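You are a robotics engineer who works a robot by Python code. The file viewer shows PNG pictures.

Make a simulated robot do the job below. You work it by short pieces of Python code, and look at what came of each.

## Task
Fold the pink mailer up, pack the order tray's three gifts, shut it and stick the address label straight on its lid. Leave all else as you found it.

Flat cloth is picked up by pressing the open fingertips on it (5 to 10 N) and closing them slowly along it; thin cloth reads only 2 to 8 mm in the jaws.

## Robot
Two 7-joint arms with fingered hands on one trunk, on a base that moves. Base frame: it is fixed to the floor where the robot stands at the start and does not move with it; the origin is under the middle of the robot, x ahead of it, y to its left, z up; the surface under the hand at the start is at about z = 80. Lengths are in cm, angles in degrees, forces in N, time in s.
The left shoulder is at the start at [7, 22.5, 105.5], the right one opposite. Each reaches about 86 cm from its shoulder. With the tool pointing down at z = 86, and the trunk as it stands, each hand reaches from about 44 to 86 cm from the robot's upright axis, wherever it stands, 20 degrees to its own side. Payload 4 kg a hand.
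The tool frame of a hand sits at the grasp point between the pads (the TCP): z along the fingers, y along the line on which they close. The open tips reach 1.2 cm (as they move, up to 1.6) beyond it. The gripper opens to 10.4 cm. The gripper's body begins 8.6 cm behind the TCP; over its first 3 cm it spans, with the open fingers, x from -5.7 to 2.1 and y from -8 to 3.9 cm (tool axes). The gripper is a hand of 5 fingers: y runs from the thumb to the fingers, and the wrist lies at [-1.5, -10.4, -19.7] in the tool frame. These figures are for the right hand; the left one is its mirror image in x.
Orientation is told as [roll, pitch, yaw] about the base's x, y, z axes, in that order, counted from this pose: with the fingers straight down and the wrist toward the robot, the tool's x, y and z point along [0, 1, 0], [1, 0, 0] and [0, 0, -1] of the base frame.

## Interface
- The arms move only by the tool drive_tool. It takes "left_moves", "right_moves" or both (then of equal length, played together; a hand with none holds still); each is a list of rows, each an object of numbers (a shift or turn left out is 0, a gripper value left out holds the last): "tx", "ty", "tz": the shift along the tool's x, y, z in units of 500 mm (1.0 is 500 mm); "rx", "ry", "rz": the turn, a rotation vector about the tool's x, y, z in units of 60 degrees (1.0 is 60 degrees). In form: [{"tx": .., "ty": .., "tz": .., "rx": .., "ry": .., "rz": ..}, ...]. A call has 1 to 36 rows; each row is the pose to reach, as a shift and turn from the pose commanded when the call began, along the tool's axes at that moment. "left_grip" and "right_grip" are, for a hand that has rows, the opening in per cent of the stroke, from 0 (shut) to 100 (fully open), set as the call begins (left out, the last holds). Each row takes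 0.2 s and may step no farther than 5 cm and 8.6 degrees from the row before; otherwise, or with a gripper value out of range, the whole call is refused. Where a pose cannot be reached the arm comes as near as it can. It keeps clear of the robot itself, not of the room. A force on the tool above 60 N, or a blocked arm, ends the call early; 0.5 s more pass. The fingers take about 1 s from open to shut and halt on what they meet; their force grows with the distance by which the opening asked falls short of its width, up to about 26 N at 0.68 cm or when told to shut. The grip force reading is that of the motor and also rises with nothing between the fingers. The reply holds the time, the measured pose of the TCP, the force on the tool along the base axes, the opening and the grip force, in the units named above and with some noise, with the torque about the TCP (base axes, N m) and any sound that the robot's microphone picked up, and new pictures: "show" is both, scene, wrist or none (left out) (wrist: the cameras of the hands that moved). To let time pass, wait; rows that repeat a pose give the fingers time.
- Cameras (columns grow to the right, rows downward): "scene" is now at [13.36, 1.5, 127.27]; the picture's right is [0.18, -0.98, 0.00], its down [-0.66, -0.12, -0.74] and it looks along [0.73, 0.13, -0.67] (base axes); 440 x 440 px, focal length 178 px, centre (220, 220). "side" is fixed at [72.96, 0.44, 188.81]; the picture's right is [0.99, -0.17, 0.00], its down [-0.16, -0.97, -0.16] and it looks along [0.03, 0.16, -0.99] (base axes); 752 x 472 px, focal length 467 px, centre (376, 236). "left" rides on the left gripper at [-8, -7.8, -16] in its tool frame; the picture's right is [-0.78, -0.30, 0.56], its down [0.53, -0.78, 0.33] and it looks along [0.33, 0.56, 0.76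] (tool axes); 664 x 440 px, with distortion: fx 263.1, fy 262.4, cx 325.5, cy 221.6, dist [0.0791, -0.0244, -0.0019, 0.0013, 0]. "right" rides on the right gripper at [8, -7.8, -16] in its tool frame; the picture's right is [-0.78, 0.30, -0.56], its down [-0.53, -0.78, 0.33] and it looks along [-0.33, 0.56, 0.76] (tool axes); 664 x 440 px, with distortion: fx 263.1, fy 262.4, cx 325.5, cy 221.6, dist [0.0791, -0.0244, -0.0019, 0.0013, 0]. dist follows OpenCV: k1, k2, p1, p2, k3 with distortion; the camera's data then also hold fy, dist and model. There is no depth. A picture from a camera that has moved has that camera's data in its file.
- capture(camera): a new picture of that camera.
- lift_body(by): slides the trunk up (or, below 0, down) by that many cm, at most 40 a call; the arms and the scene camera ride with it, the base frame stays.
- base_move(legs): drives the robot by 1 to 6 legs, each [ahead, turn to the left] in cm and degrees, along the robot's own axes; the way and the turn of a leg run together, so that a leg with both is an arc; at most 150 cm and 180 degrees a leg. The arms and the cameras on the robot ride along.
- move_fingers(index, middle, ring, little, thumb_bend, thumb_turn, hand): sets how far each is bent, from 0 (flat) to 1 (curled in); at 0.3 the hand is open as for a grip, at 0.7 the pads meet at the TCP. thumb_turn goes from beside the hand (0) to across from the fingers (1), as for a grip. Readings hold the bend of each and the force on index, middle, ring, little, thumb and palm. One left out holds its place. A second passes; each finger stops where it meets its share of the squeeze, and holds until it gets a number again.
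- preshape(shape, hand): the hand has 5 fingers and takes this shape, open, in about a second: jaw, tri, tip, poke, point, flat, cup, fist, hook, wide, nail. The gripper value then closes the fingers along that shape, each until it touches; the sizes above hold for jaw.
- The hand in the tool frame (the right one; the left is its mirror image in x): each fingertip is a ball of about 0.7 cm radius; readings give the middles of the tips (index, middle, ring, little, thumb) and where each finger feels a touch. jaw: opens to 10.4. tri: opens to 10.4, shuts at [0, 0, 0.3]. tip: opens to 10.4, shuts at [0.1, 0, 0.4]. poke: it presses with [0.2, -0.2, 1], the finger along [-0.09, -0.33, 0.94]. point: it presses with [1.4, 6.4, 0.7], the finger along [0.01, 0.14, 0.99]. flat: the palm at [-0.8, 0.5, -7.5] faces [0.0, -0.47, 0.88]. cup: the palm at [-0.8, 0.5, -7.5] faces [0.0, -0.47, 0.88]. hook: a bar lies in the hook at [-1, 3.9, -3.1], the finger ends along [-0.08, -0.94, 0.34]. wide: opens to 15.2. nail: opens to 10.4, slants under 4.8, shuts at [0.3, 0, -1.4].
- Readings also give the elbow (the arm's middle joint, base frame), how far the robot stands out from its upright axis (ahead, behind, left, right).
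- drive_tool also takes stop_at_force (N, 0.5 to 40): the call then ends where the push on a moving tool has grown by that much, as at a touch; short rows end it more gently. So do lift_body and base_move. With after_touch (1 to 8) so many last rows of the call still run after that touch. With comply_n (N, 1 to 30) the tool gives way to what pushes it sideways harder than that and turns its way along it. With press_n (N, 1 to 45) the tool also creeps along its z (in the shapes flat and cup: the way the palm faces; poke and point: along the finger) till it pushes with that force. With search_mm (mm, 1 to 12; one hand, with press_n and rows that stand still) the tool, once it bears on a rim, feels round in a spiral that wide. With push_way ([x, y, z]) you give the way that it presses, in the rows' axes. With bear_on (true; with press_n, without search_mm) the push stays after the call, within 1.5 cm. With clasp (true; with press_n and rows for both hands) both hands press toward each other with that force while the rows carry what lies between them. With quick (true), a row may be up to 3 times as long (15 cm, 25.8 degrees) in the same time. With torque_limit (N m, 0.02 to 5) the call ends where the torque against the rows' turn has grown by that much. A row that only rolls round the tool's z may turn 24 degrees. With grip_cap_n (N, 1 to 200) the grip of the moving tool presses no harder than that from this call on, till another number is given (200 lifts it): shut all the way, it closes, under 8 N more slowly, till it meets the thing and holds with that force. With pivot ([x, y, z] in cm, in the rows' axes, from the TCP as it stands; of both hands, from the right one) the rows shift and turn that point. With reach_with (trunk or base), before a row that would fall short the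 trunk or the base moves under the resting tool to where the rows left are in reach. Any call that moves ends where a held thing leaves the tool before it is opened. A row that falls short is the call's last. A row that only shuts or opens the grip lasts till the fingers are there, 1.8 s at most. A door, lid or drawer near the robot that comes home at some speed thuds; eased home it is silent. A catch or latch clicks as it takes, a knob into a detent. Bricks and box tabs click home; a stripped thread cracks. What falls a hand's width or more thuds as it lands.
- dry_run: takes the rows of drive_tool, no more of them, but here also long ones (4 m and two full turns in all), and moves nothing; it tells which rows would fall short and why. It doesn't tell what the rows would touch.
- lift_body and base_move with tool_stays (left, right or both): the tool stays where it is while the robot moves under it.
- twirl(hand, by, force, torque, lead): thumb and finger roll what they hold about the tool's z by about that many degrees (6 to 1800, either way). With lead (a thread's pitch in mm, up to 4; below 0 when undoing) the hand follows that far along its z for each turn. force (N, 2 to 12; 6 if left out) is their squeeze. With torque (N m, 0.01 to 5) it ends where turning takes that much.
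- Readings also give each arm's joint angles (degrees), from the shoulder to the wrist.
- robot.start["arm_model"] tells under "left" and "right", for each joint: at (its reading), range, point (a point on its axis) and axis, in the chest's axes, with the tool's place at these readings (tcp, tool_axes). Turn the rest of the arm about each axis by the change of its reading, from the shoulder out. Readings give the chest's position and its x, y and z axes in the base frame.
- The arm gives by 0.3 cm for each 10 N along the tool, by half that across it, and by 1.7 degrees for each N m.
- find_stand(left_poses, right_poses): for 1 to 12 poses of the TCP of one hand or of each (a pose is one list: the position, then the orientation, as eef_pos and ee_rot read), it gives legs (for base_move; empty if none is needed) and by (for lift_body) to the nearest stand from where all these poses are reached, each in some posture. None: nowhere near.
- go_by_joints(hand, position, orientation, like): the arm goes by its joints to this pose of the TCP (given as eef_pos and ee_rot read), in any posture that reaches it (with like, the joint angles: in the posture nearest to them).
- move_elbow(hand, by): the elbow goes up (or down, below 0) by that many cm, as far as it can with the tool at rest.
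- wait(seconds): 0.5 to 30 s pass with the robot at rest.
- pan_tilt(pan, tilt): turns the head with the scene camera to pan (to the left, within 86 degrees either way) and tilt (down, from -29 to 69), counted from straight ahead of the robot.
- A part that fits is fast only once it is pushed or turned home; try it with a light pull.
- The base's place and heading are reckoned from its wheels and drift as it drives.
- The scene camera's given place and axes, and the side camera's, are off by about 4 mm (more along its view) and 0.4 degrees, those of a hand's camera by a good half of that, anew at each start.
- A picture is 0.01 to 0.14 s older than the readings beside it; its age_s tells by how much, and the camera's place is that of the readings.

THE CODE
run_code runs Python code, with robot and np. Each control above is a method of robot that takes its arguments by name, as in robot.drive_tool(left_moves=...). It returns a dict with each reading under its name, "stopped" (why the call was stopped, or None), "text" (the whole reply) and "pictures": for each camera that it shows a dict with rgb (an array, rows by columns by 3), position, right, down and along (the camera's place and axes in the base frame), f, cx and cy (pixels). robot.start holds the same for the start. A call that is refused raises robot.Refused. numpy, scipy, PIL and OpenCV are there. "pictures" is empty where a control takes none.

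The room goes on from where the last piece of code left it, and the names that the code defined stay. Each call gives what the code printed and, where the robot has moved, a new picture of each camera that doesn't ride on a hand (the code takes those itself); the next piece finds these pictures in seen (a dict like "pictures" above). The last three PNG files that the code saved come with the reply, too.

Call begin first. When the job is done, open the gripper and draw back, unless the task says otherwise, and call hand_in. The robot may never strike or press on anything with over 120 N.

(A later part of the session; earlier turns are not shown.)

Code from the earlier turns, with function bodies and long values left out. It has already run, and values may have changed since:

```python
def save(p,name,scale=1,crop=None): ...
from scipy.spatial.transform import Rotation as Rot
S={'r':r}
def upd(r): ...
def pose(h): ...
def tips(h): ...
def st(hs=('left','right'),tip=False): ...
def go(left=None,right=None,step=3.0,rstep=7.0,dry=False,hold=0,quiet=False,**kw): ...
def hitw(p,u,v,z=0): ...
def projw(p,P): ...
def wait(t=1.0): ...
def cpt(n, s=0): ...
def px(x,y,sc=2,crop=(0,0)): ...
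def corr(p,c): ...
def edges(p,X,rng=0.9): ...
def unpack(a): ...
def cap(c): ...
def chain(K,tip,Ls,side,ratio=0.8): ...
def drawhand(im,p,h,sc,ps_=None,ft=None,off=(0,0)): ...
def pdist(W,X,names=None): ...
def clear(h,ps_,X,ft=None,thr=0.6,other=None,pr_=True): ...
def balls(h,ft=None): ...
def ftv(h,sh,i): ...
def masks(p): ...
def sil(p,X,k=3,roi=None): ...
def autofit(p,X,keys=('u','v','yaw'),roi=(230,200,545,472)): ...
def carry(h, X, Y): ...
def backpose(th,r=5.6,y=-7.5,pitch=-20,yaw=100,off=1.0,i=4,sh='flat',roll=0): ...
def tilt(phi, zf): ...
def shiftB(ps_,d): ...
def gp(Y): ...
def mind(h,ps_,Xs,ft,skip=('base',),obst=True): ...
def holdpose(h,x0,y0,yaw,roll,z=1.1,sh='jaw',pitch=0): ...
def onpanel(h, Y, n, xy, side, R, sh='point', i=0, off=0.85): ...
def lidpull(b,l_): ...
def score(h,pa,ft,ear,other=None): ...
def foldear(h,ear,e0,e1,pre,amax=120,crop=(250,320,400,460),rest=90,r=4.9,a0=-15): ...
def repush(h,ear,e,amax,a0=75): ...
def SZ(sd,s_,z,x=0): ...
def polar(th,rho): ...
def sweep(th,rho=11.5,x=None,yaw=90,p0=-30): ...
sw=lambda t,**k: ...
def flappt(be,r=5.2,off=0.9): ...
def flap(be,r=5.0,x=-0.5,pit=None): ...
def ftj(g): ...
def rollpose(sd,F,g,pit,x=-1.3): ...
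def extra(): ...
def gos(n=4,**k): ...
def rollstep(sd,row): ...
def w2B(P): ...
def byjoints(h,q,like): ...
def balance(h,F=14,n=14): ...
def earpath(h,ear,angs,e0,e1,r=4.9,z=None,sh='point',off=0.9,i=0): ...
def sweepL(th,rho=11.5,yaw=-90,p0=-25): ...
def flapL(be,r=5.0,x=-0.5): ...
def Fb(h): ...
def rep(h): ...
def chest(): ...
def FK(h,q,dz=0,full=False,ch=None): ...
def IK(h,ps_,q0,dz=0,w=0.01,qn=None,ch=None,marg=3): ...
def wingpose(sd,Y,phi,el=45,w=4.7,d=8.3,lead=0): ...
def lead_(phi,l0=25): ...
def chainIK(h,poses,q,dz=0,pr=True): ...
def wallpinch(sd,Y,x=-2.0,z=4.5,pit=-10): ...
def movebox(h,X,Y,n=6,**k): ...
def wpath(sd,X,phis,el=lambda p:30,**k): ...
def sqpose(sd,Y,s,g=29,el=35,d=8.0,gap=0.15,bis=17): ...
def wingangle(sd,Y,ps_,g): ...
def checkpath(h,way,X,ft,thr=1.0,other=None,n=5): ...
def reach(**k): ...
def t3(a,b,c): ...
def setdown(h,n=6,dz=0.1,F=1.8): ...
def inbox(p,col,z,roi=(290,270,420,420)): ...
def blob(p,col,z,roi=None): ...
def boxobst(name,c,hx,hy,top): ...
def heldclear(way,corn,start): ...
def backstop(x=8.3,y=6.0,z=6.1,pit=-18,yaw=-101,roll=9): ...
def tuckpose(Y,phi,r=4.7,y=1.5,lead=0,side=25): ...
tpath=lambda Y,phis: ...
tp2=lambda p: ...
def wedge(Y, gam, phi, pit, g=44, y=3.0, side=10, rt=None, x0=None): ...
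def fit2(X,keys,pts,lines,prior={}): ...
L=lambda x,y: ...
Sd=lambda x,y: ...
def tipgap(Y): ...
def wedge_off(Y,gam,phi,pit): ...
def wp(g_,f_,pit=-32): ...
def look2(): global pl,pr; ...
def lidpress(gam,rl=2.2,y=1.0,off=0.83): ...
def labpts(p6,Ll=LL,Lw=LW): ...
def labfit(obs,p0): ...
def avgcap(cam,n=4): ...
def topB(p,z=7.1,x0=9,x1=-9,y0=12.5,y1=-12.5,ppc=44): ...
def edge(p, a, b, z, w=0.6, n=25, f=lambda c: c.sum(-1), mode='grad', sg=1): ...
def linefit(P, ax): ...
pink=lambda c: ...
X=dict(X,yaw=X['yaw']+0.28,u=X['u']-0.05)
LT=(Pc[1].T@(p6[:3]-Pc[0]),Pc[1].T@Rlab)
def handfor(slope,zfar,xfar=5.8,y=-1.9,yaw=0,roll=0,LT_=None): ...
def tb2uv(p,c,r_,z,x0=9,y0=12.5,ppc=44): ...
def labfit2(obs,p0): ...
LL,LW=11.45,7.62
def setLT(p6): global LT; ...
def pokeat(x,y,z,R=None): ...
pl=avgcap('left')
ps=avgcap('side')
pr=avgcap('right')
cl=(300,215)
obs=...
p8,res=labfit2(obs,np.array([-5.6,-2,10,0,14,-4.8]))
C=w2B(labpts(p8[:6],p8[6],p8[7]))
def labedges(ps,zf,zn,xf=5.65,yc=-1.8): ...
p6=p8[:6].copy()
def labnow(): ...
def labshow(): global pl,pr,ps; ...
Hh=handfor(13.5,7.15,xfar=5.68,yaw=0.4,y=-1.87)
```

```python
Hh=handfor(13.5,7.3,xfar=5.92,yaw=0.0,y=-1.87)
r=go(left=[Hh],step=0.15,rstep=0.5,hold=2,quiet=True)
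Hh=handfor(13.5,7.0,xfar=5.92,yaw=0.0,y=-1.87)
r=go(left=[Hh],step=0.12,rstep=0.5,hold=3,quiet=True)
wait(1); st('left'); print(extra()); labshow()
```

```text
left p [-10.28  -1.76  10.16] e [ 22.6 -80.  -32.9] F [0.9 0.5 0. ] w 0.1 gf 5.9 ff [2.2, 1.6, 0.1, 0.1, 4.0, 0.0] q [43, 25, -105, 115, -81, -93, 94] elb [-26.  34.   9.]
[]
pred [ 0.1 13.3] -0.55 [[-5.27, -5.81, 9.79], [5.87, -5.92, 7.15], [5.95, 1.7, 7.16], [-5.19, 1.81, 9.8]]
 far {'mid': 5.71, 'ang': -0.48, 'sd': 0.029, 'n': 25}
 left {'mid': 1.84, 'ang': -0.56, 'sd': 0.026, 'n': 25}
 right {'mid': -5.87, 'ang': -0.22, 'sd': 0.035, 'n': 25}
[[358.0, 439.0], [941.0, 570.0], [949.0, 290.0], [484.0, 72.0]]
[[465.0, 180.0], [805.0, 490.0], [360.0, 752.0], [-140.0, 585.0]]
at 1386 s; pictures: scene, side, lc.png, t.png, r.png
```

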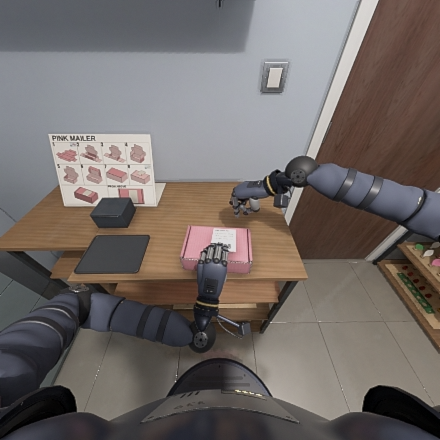

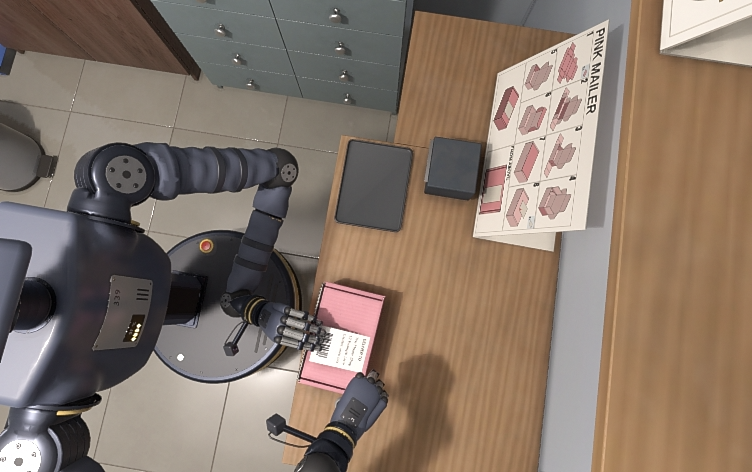

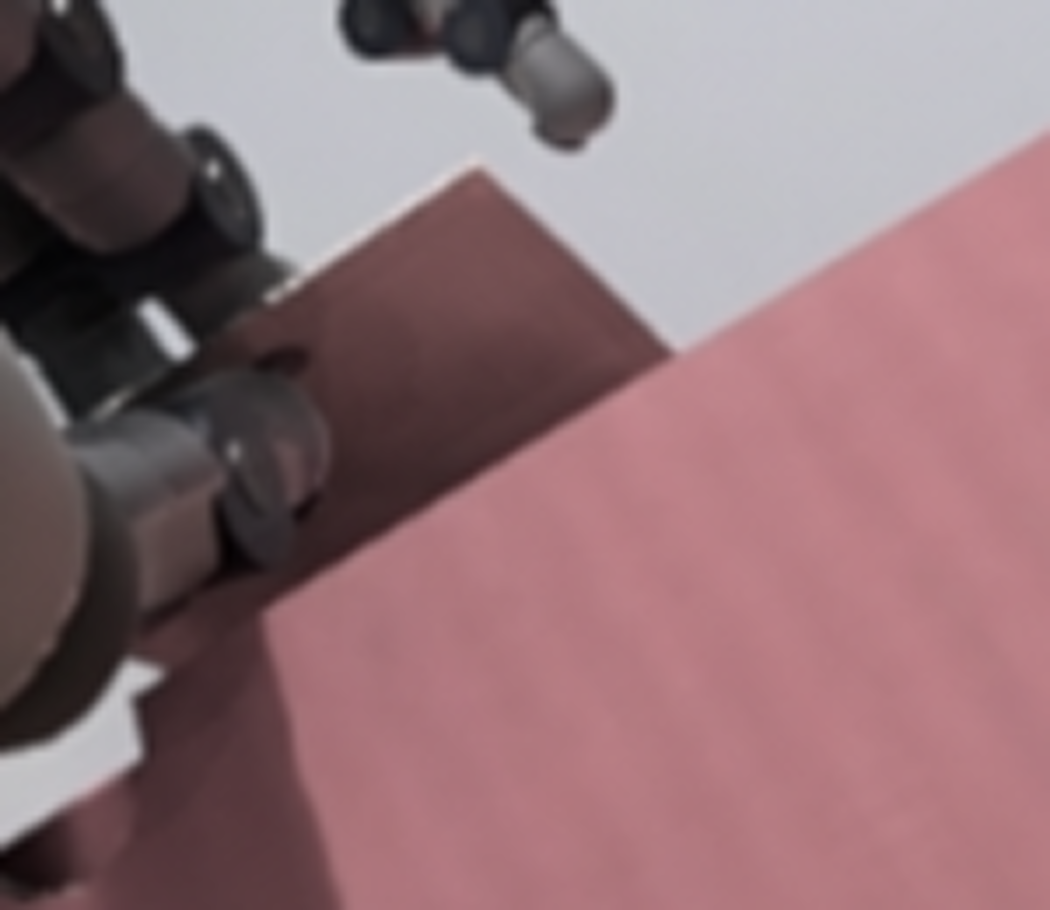

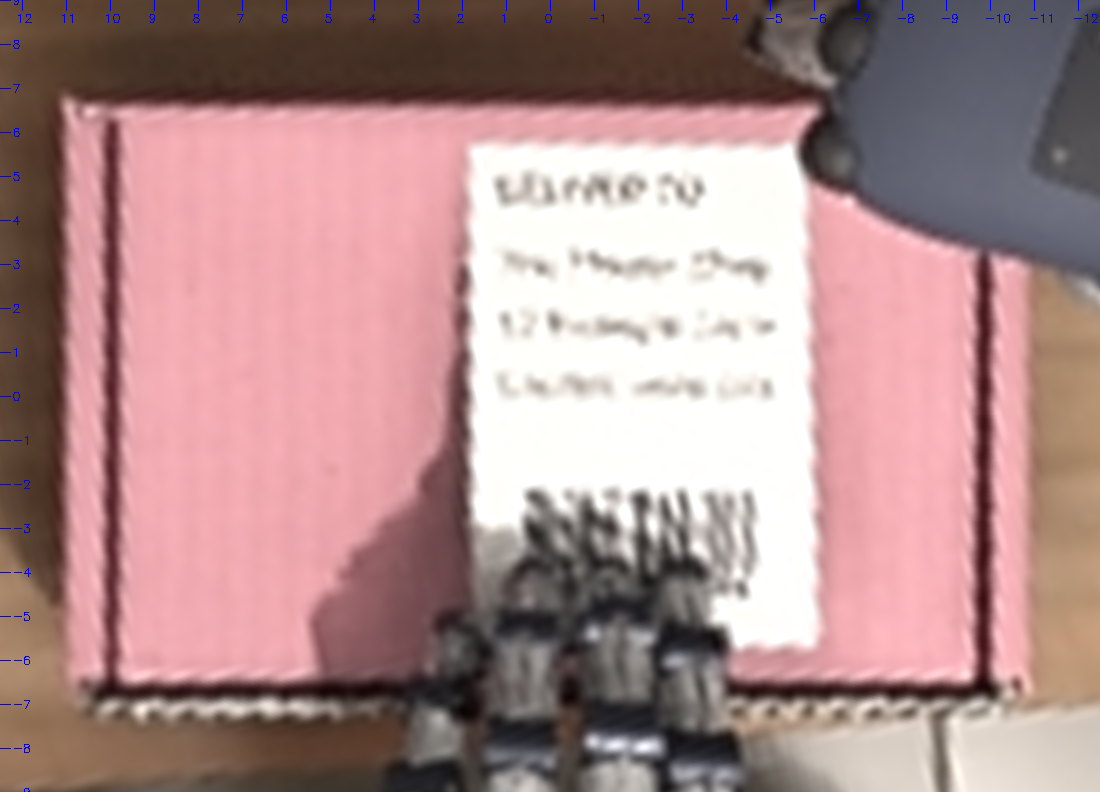

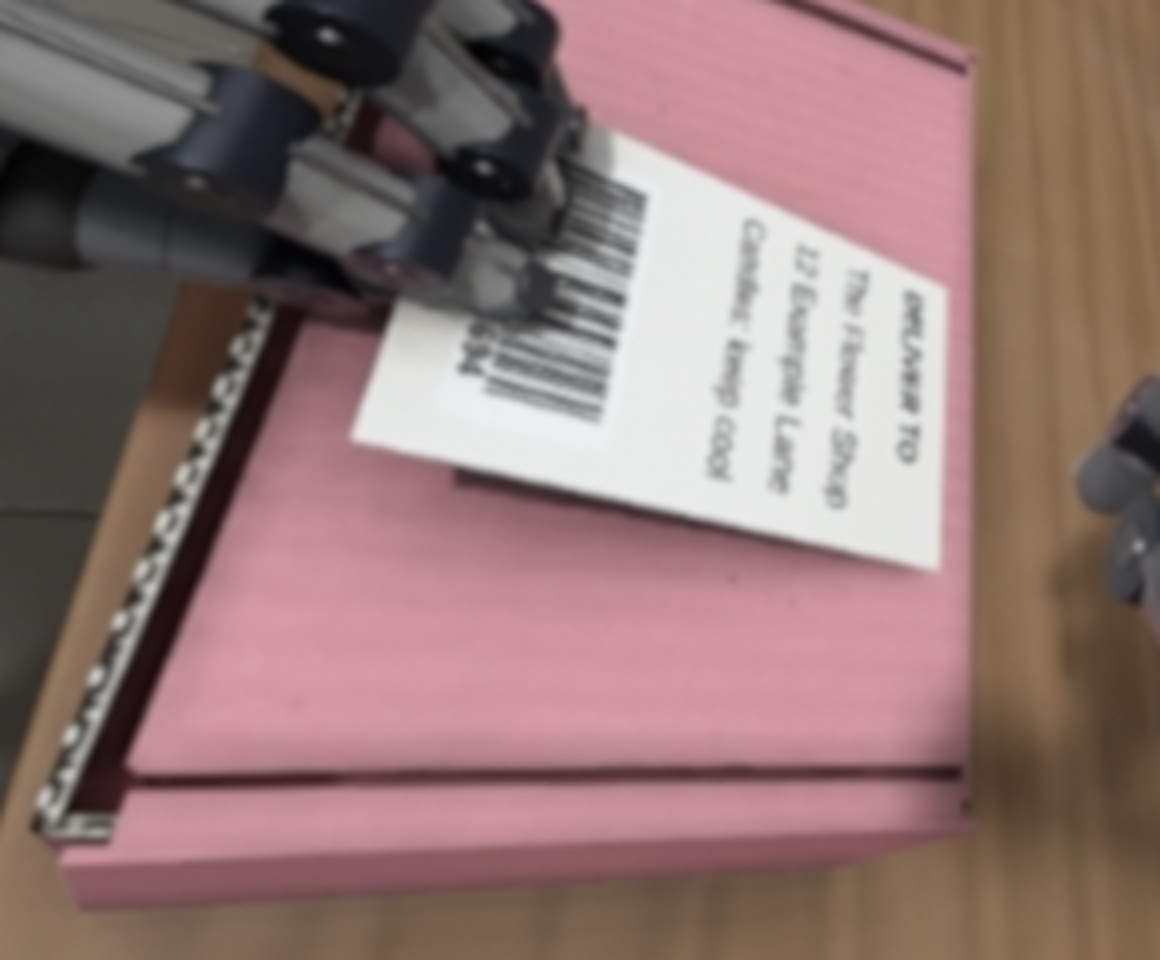

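```python
r=go(right=[pokeat(5.0,-3.0,11),pokeat(4.9,-2.0,9.0)],step=1.0,hold=3,quiet=True)
rep('right')
zc=9.0
for k in range(14):
    zc-=0.12
    r=go(right=[pokeat(4.9,-2.0,zc)],step=0.3,hold=1,quiet=True)
    f=S['r']['right_finger forces'][0]; print(round(zc,2),f,w2B(tips('right')[0]).round(2),Fb('right'),S['r']['left_finger forces'],extra())
    if f>1.3: break
wait(0.7); rep('right'); st('left')
pr=avgcap('right'); save(pr['rgb'],'r',4,(40,150,400,390))
ps=avgcap('side'); save(topB(ps,z=8),'t',1)
```

```text
w 0.02 ff [0.0, 0.0, 0.0, 0.0, 0.0, 0.0] Fb [-0.7 -0.1  0. ] tcpB [ 5.18 -2.27  9.18] tipsB [[4.93, -2.06, 8.94], [5.57, -3.77, 13.73], [4.15, -3.01, 13.14]]
8.88 0.1 [ 4.92 -2.06  8.95] [-0.8 -1.2  1.4] [2.2, 1.7, 0.0, 0.1, 3.8, 0.0] []
8.76 0.0 [ 4.84 -2.02  8.78] [ 0.1 -0.1 -1. ] [2.3, 1.7, 0.0, 0.1, 3.9, 0.0] []
8.64 0.1 [ 5.01 -1.76  8.58] [-0.2 -0.2 -1.1] [2.3, 1.7, 0.0, 0.0, 3.9, 0.1] []
8.52 0.0 [ 4.86 -2.05  8.54] [ 0.1 -0.3 -0.1] [2.3, 1.6, 0.0, 0.0, 3.9, 0.0] []
8.4 1.2 [ 4.84 -2.02  8.42] [-0.8  0.3  0.8] [2.2, 1.6, 0.1, 0.1, 3.8, 0.0] []
8.28 3.3 [ 4.87 -2.11  8.36] [ 1.6 -0.9  3.2] [2.1, 1.6, 0.1, 0.1, 4.0, 0.0] []
w 0.02 ff [3.0, 0.1, 0.0, 0.0, 0.0, 0.0] Fb [ 1.9 -0.1  2.7] tcpB [ 5.09 -2.25  8.63] tipsB [[4.89, -2.12, 8.31], [5.49, -3.75, 13.18], [4.07, -2.99, 12.59]]
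left p [-10.3   -1.76  10.16] e [ 22.7 -80.  -32.9] F [-0.6 -0.6 -0.3] w 0.1 gf 6.4 ff [2.1, 1.6, 0.1, 0.0, 4.0, 0.1] q [43, 25, -105, 114, -81, -93, 94] elb [-26.  34.  10.]
at 1393 s; pictures: scene, side, r.png, t.png
```

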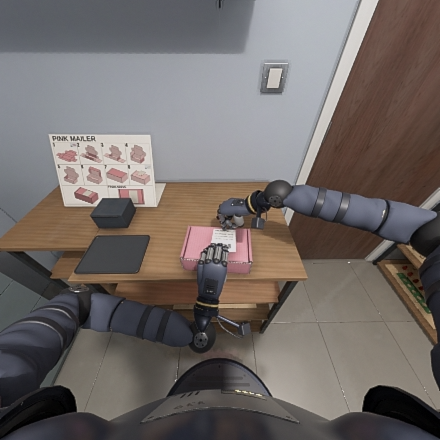

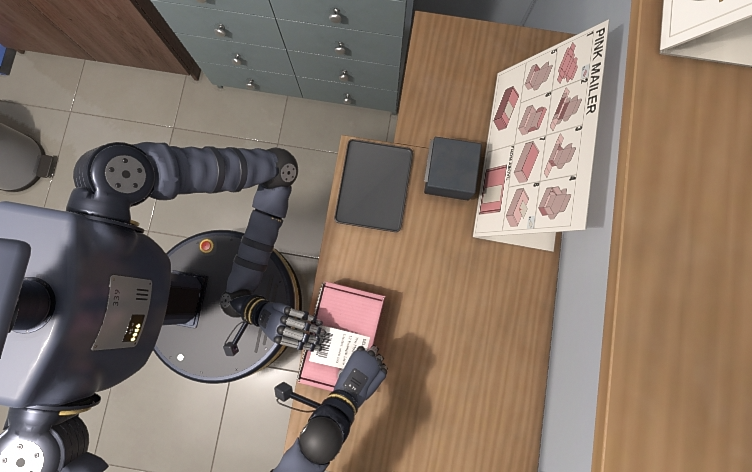

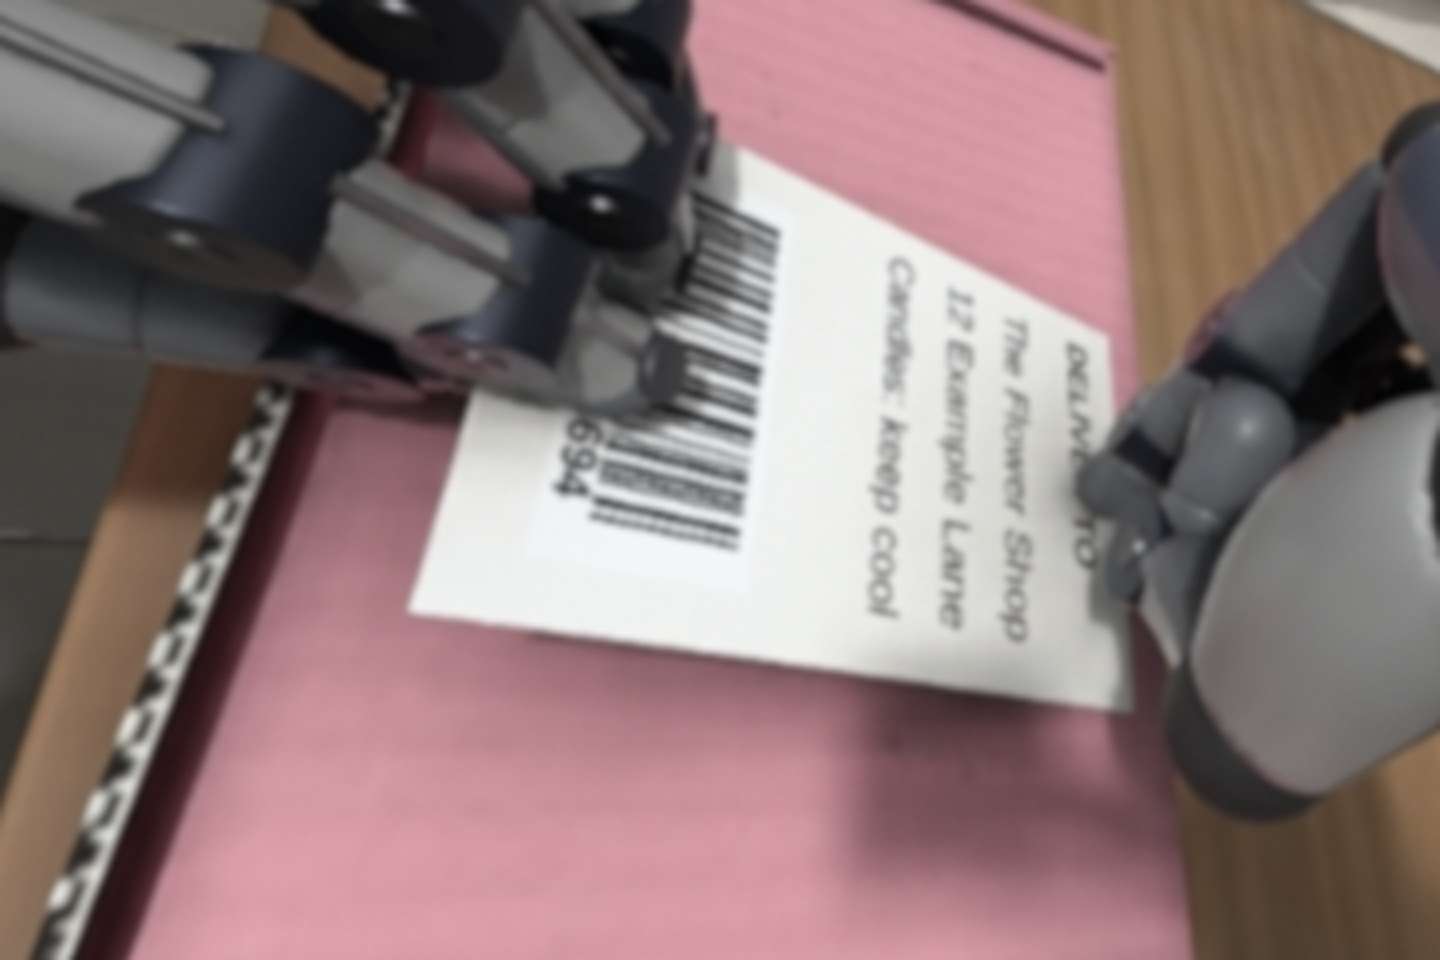

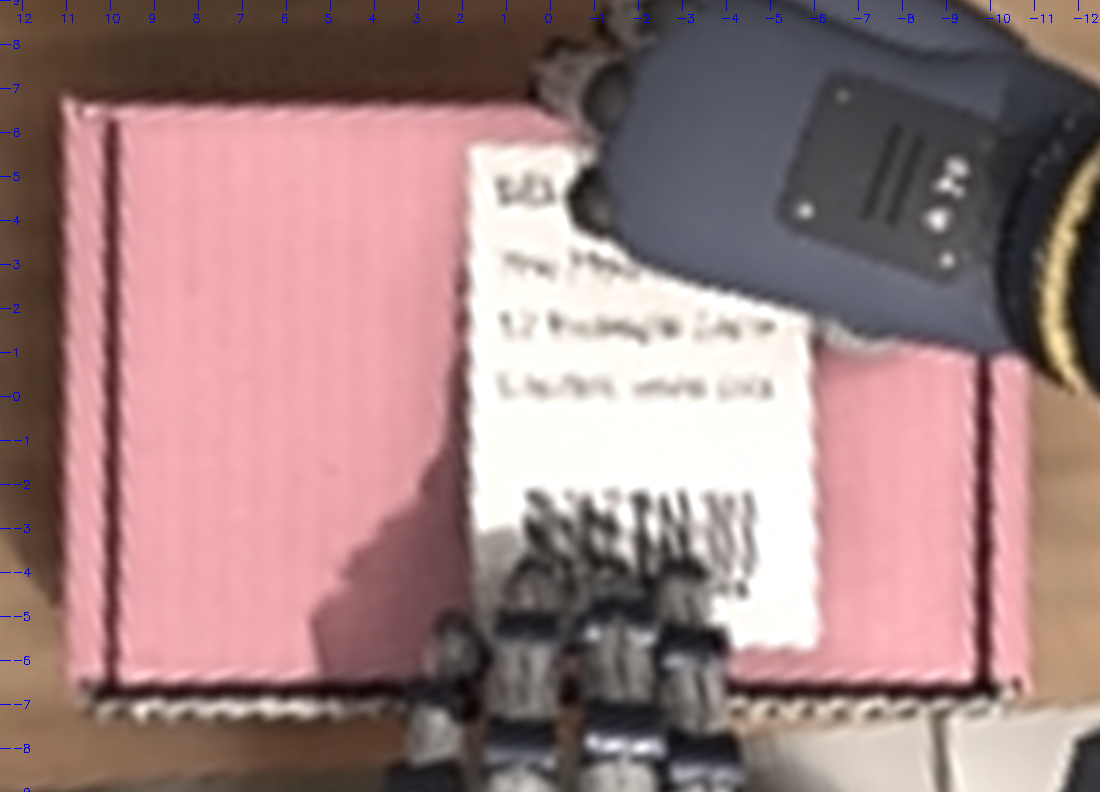

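```python
Rc=pose('right')[1]; pw=(Rc.T@np.array([0,0,-1.])).tolist()
r=upd(robot.drive_tool(right_moves=[{}]*3,press_n=3,bear_on=True,push_way=pw)); print(r['stopped'],extra()); rep('right')
H1=shiftB(Hh,[0.05,0,0.25])
r=go(left=[H1],step=0.2,hold=1,quiet=True); print(r['stopped'],extra())
r=go(left=[H1],step=0.2,hold=4,quiet=True,left_grip=9); print(r['stopped'],extra())
wait(0.7); rep('left'); rep('right')
pl=avgcap('left'); save(pl['rgb'],'lc',7,(300,215,450,345))
pr=avgcap('right'); save(pr['rgb'],'r',4,(40,150,400,390))
ps=avgcap('side'); save(topB(ps,z=8),'t',1)
```

```text
None []
w 0.02 ff [2.7, 0.1, 0.0, 0.0, 0.1, 0.1] Fb [ 0.7 -1.   3.1] tcpB [ 5.05 -2.3   8.69] tipsB [[4.83, -2.1, 8.44], [5.45, -3.8, 13.24], [4.03, -3.04, 12.65]]
None []
None []
w 0.7 ff [0.0, 0.0, 0.0, 0.0, 0.2, 0.0] Fb [1.4 0.1 0. ] tcpB [-4.39 -2.14 10.35] tipsB [[-3.85, -2.8, 11.17], [-3.91, -1.12, 11.16], [-4.26, -2.07, 9.16]]
w 0.02 ff [2.5, 0.0, 0.0, 0.0, 0.0, 0.0] Fb [-0.2 -0.5  2.9] tcpB [ 5.12 -2.29  8.6 ] tipsB [[4.88, -2.23, 8.34], [5.52, -3.78, 13.15], [4.14, -3.1, 12.57]]
at 1397 s; pictures: scene, side, lc.png, r.png, t.png
```

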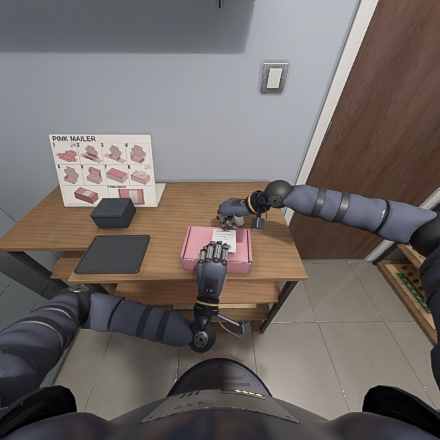

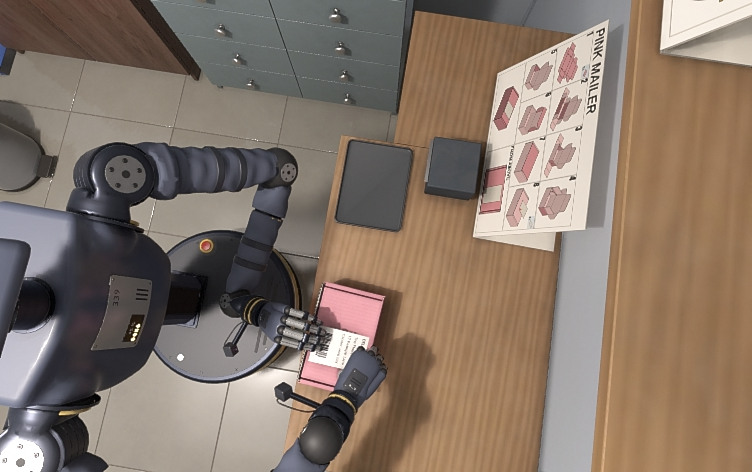

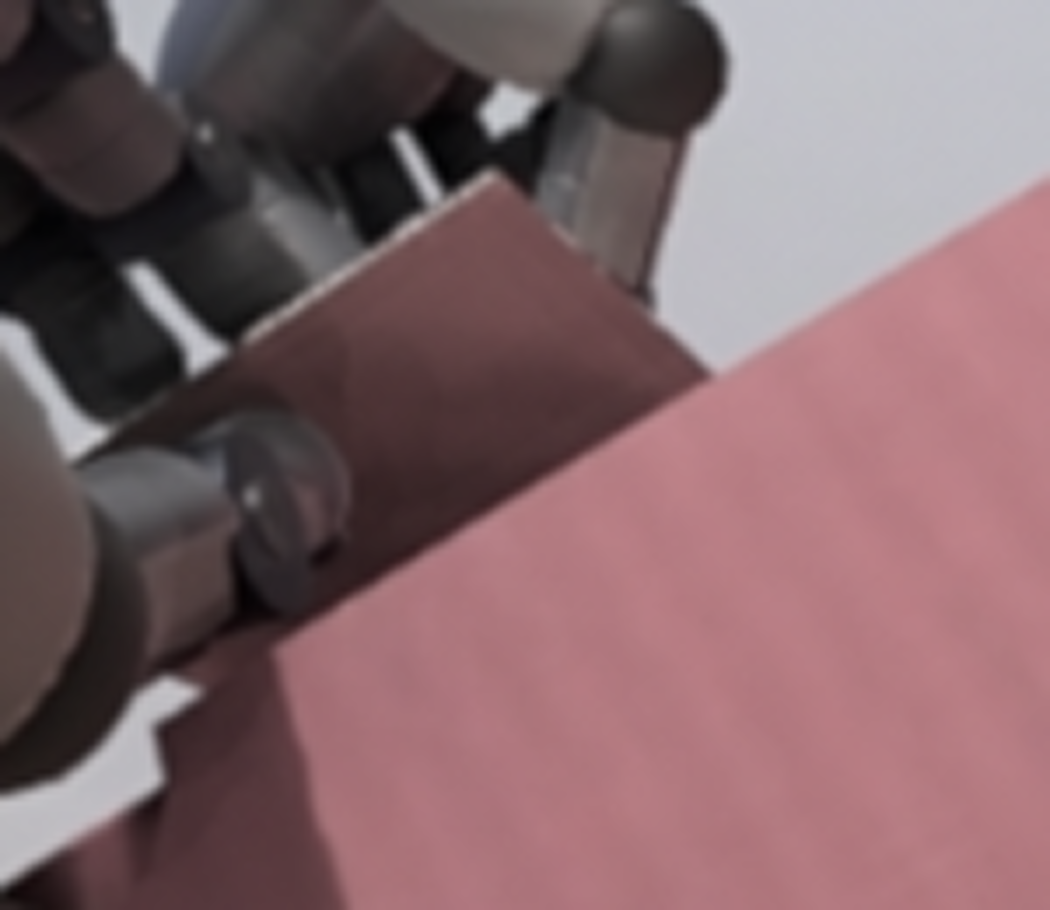

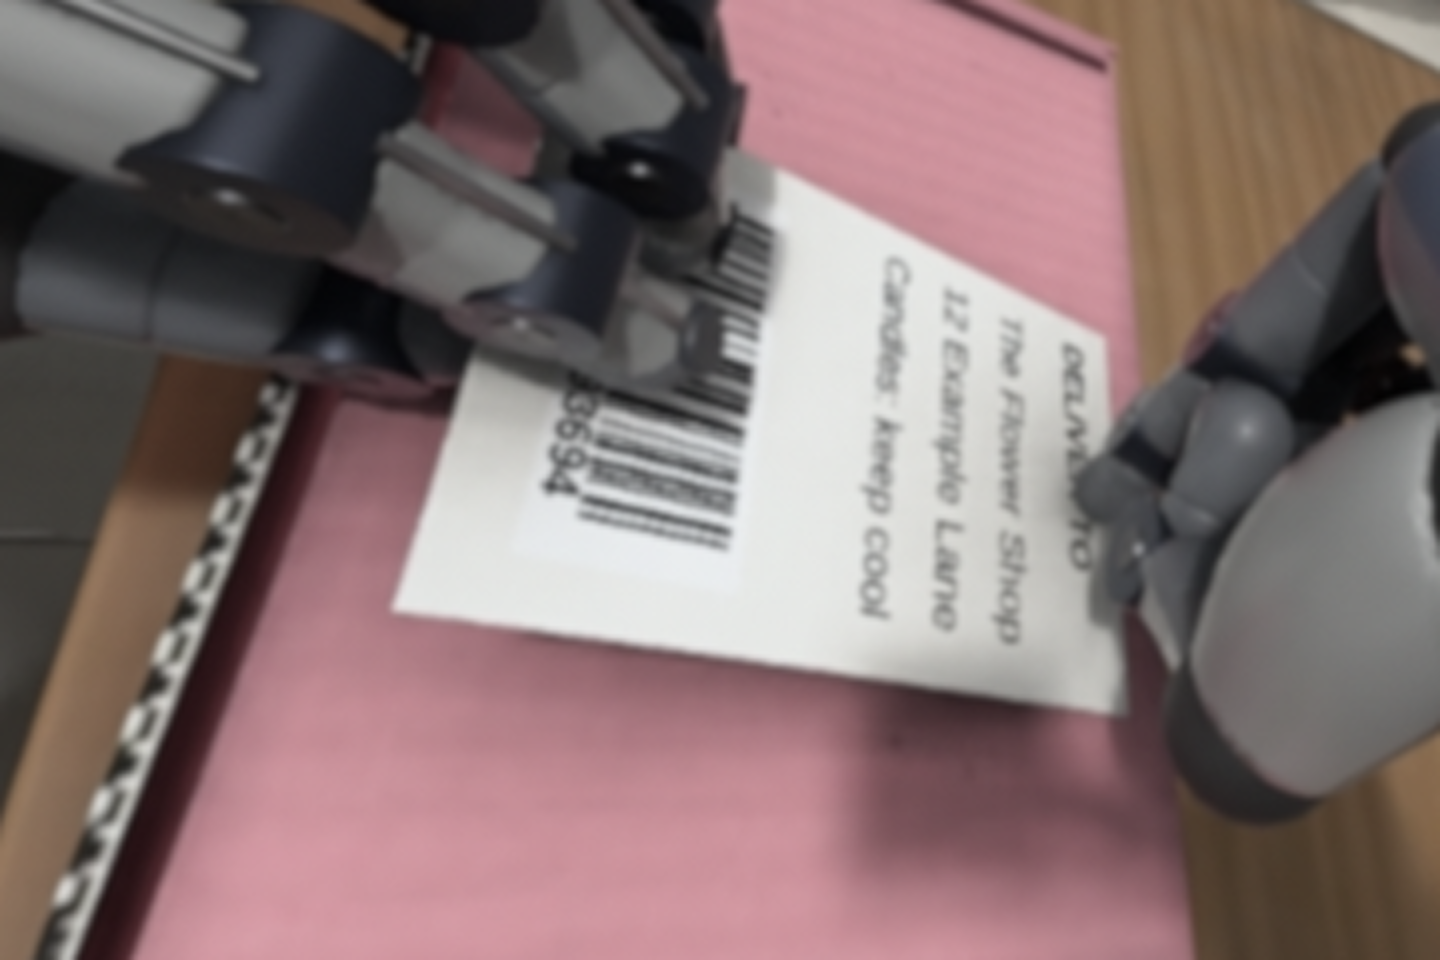

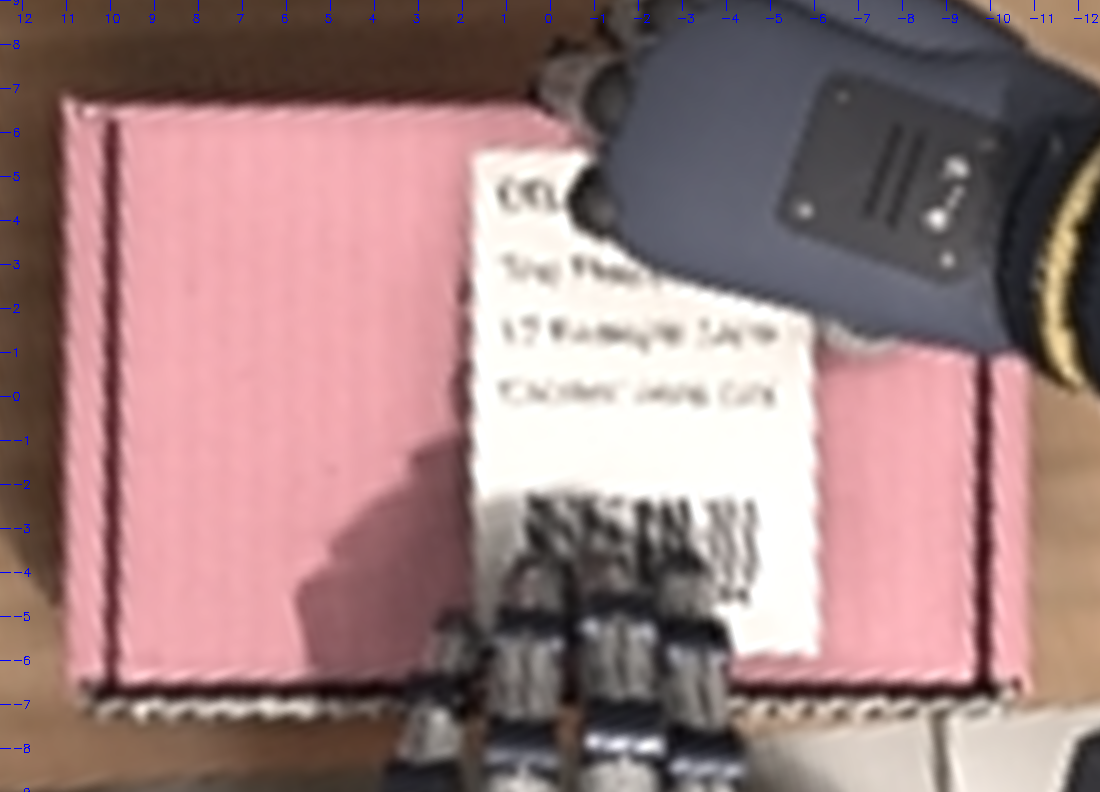

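```python
H2=shiftB(H1,[-0.9,0,-0.1])
r=go(left=[H2],step=0.15,hold=3,quiet=True); print(r['stopped'],extra())
wait(0.5); rep('left'); rep('right')
pl=avgcap('left'); save(pl['rgb'],'lc',7,(300,215,450,345))
pr=avgcap('right'); save(pr['rgb'],'r',4,(40,150,400,390))
ps=avgcap('side'); save(topB(ps,z=8),'t',1)
```

```text
None []
w 0.7 ff [0.0, 0.0, 0.0, 0.1, 0.2, 0.0] Fb [-0.4  0.8 -0.1] tcpB [-5.08 -1.81 10.11] tipsB [[-4.54, -2.47, 10.94], [-4.61, -0.79, 10.92], [-4.94, -1.74, 8.92]]
w 0.02 ff [3.0, 0.1, 0.0, 0.0, 0.1, 0.1] Fb [1.1 0.3 3.2] tcpB [ 5.18 -2.24  8.56] tipsB [[5.06, -2.03, 8.3], [5.58, -3.73, 13.11], [4.2, -3.04, 12.53]]
at 1399 s; pictures: scene, side, lc.png, r.png, t.png
```

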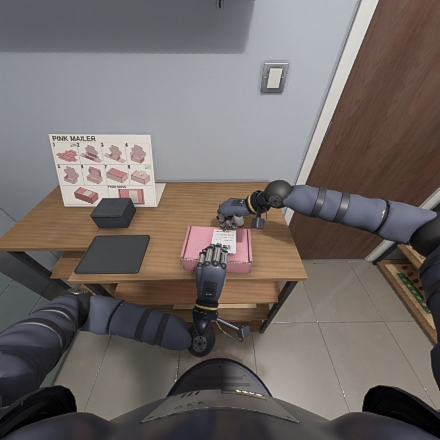

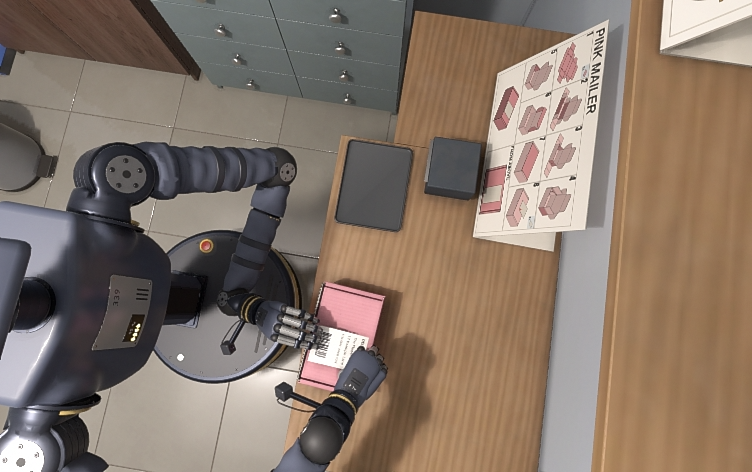

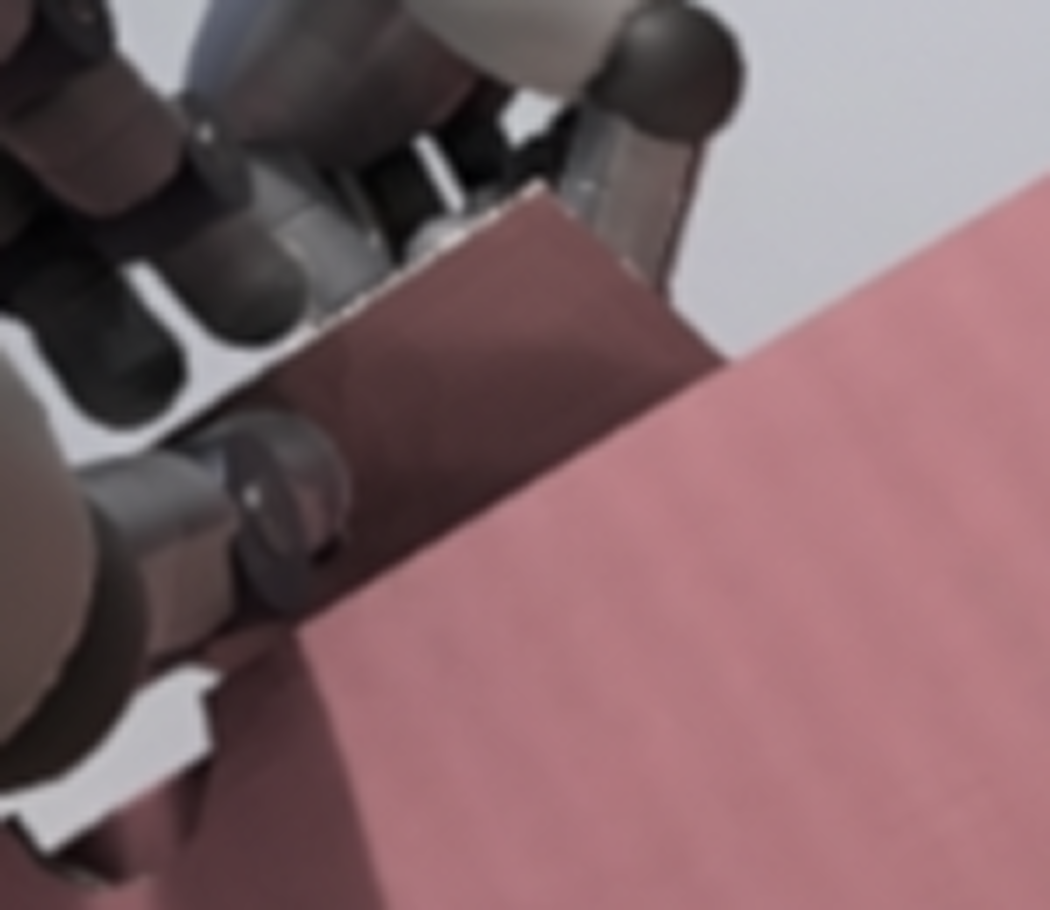

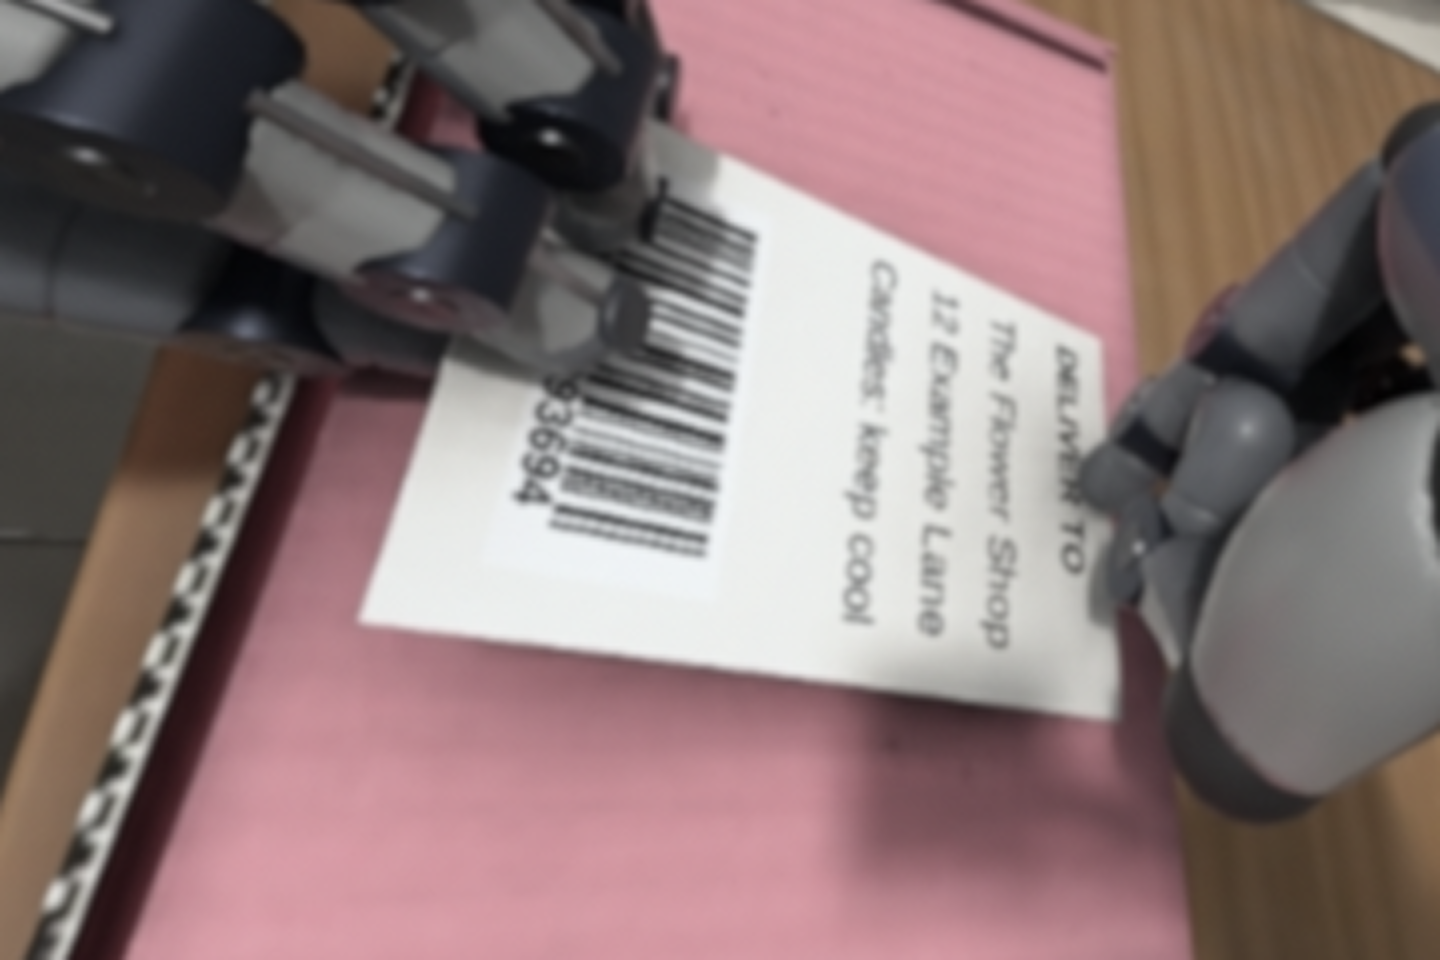

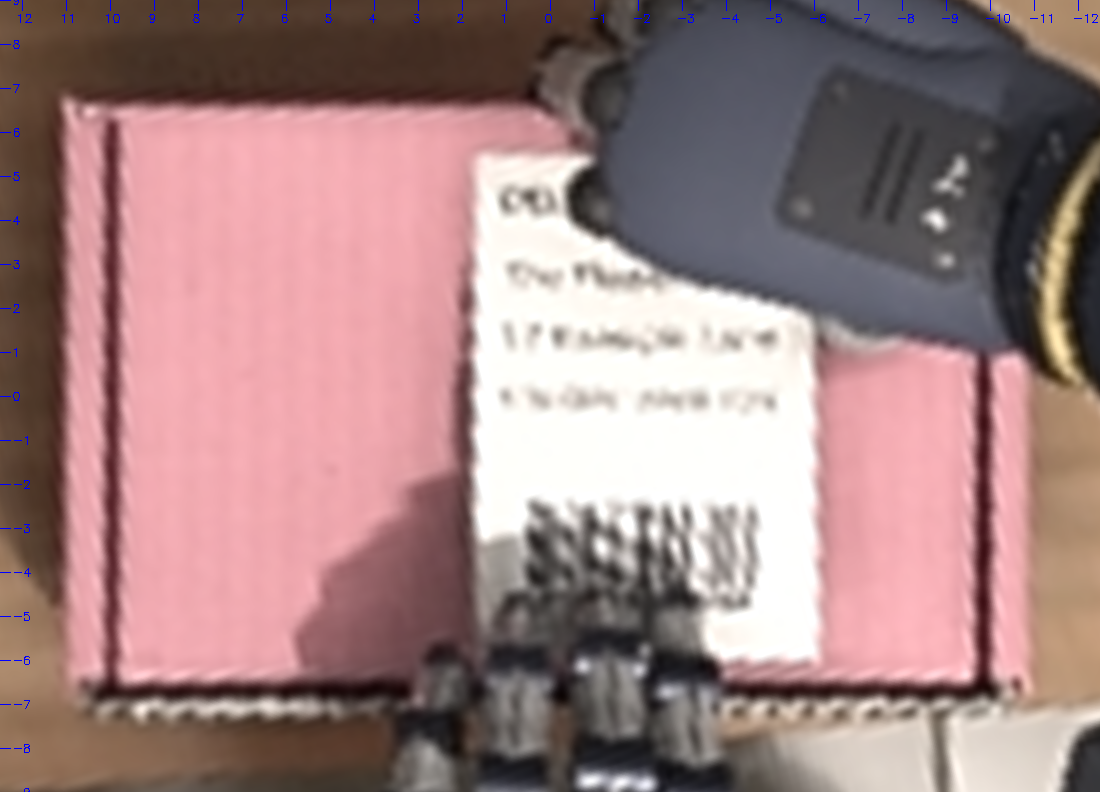

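```python
H3=shiftB(H2,[-1.0,0,-0.25]); H4=shiftB(H2,[-2.4,0,-0.35])
r=go(left=[H3,H4],step=0.25,hold=3,quiet=True); print(r['stopped'],extra())
wait(0.7); rep('left'); rep('right')
pl=avgcap('left'); save(pl['rgb'],'lc',7,(300,215,450,345))
pr=avgcap('right'); save(pr['rgb'],'r',4,(40,150,400,390))
ps=avgcap('side'); save(topB(ps,z=7.2),'t',1)
G=lambda c:c[...,1]
print(' left',linefit(edge(ps,(-4.5,1.8),(5,1.8),7.2,f=G,sg=-1),1)); print(' right',linefit(edge(ps,(-5,-5.9),(1,-5.9),7.2,f=G,sg=1),1))
```

```text
None []
w 0.93 ff [0.1, 0.1, 0.1, 0.0, 0.1, 0.0] Fb [-0.2  0.1  0.4] tcpB [-7.67 -2.26  9.94] tipsB [[-7.11, -2.95, 11.03], [-6.96, -1.19, 10.99], [-7.54, -2.21, 8.73]]
w 0.02 ff [2.9, 0.0, 0.1, 0.0, 0.0, 0.1] Fb [ 0.2 -1.   3.7] tcpB [ 5.07 -2.4   8.38] tipsB [[4.94, -2.2, 8.12], [5.48, -3.9, 12.93], [4.1, -3.21, 12.35]]
 left {'mid': 1.72, 'ang': -0.79, 'sd': 0.033, 'n': 25}
 right {'mid': -5.96, 'ang': -0.73, 'sd': 0.032, 'n': 25}
at 1403 s; pictures: scene, side, lc.png, r.png, t.png
```

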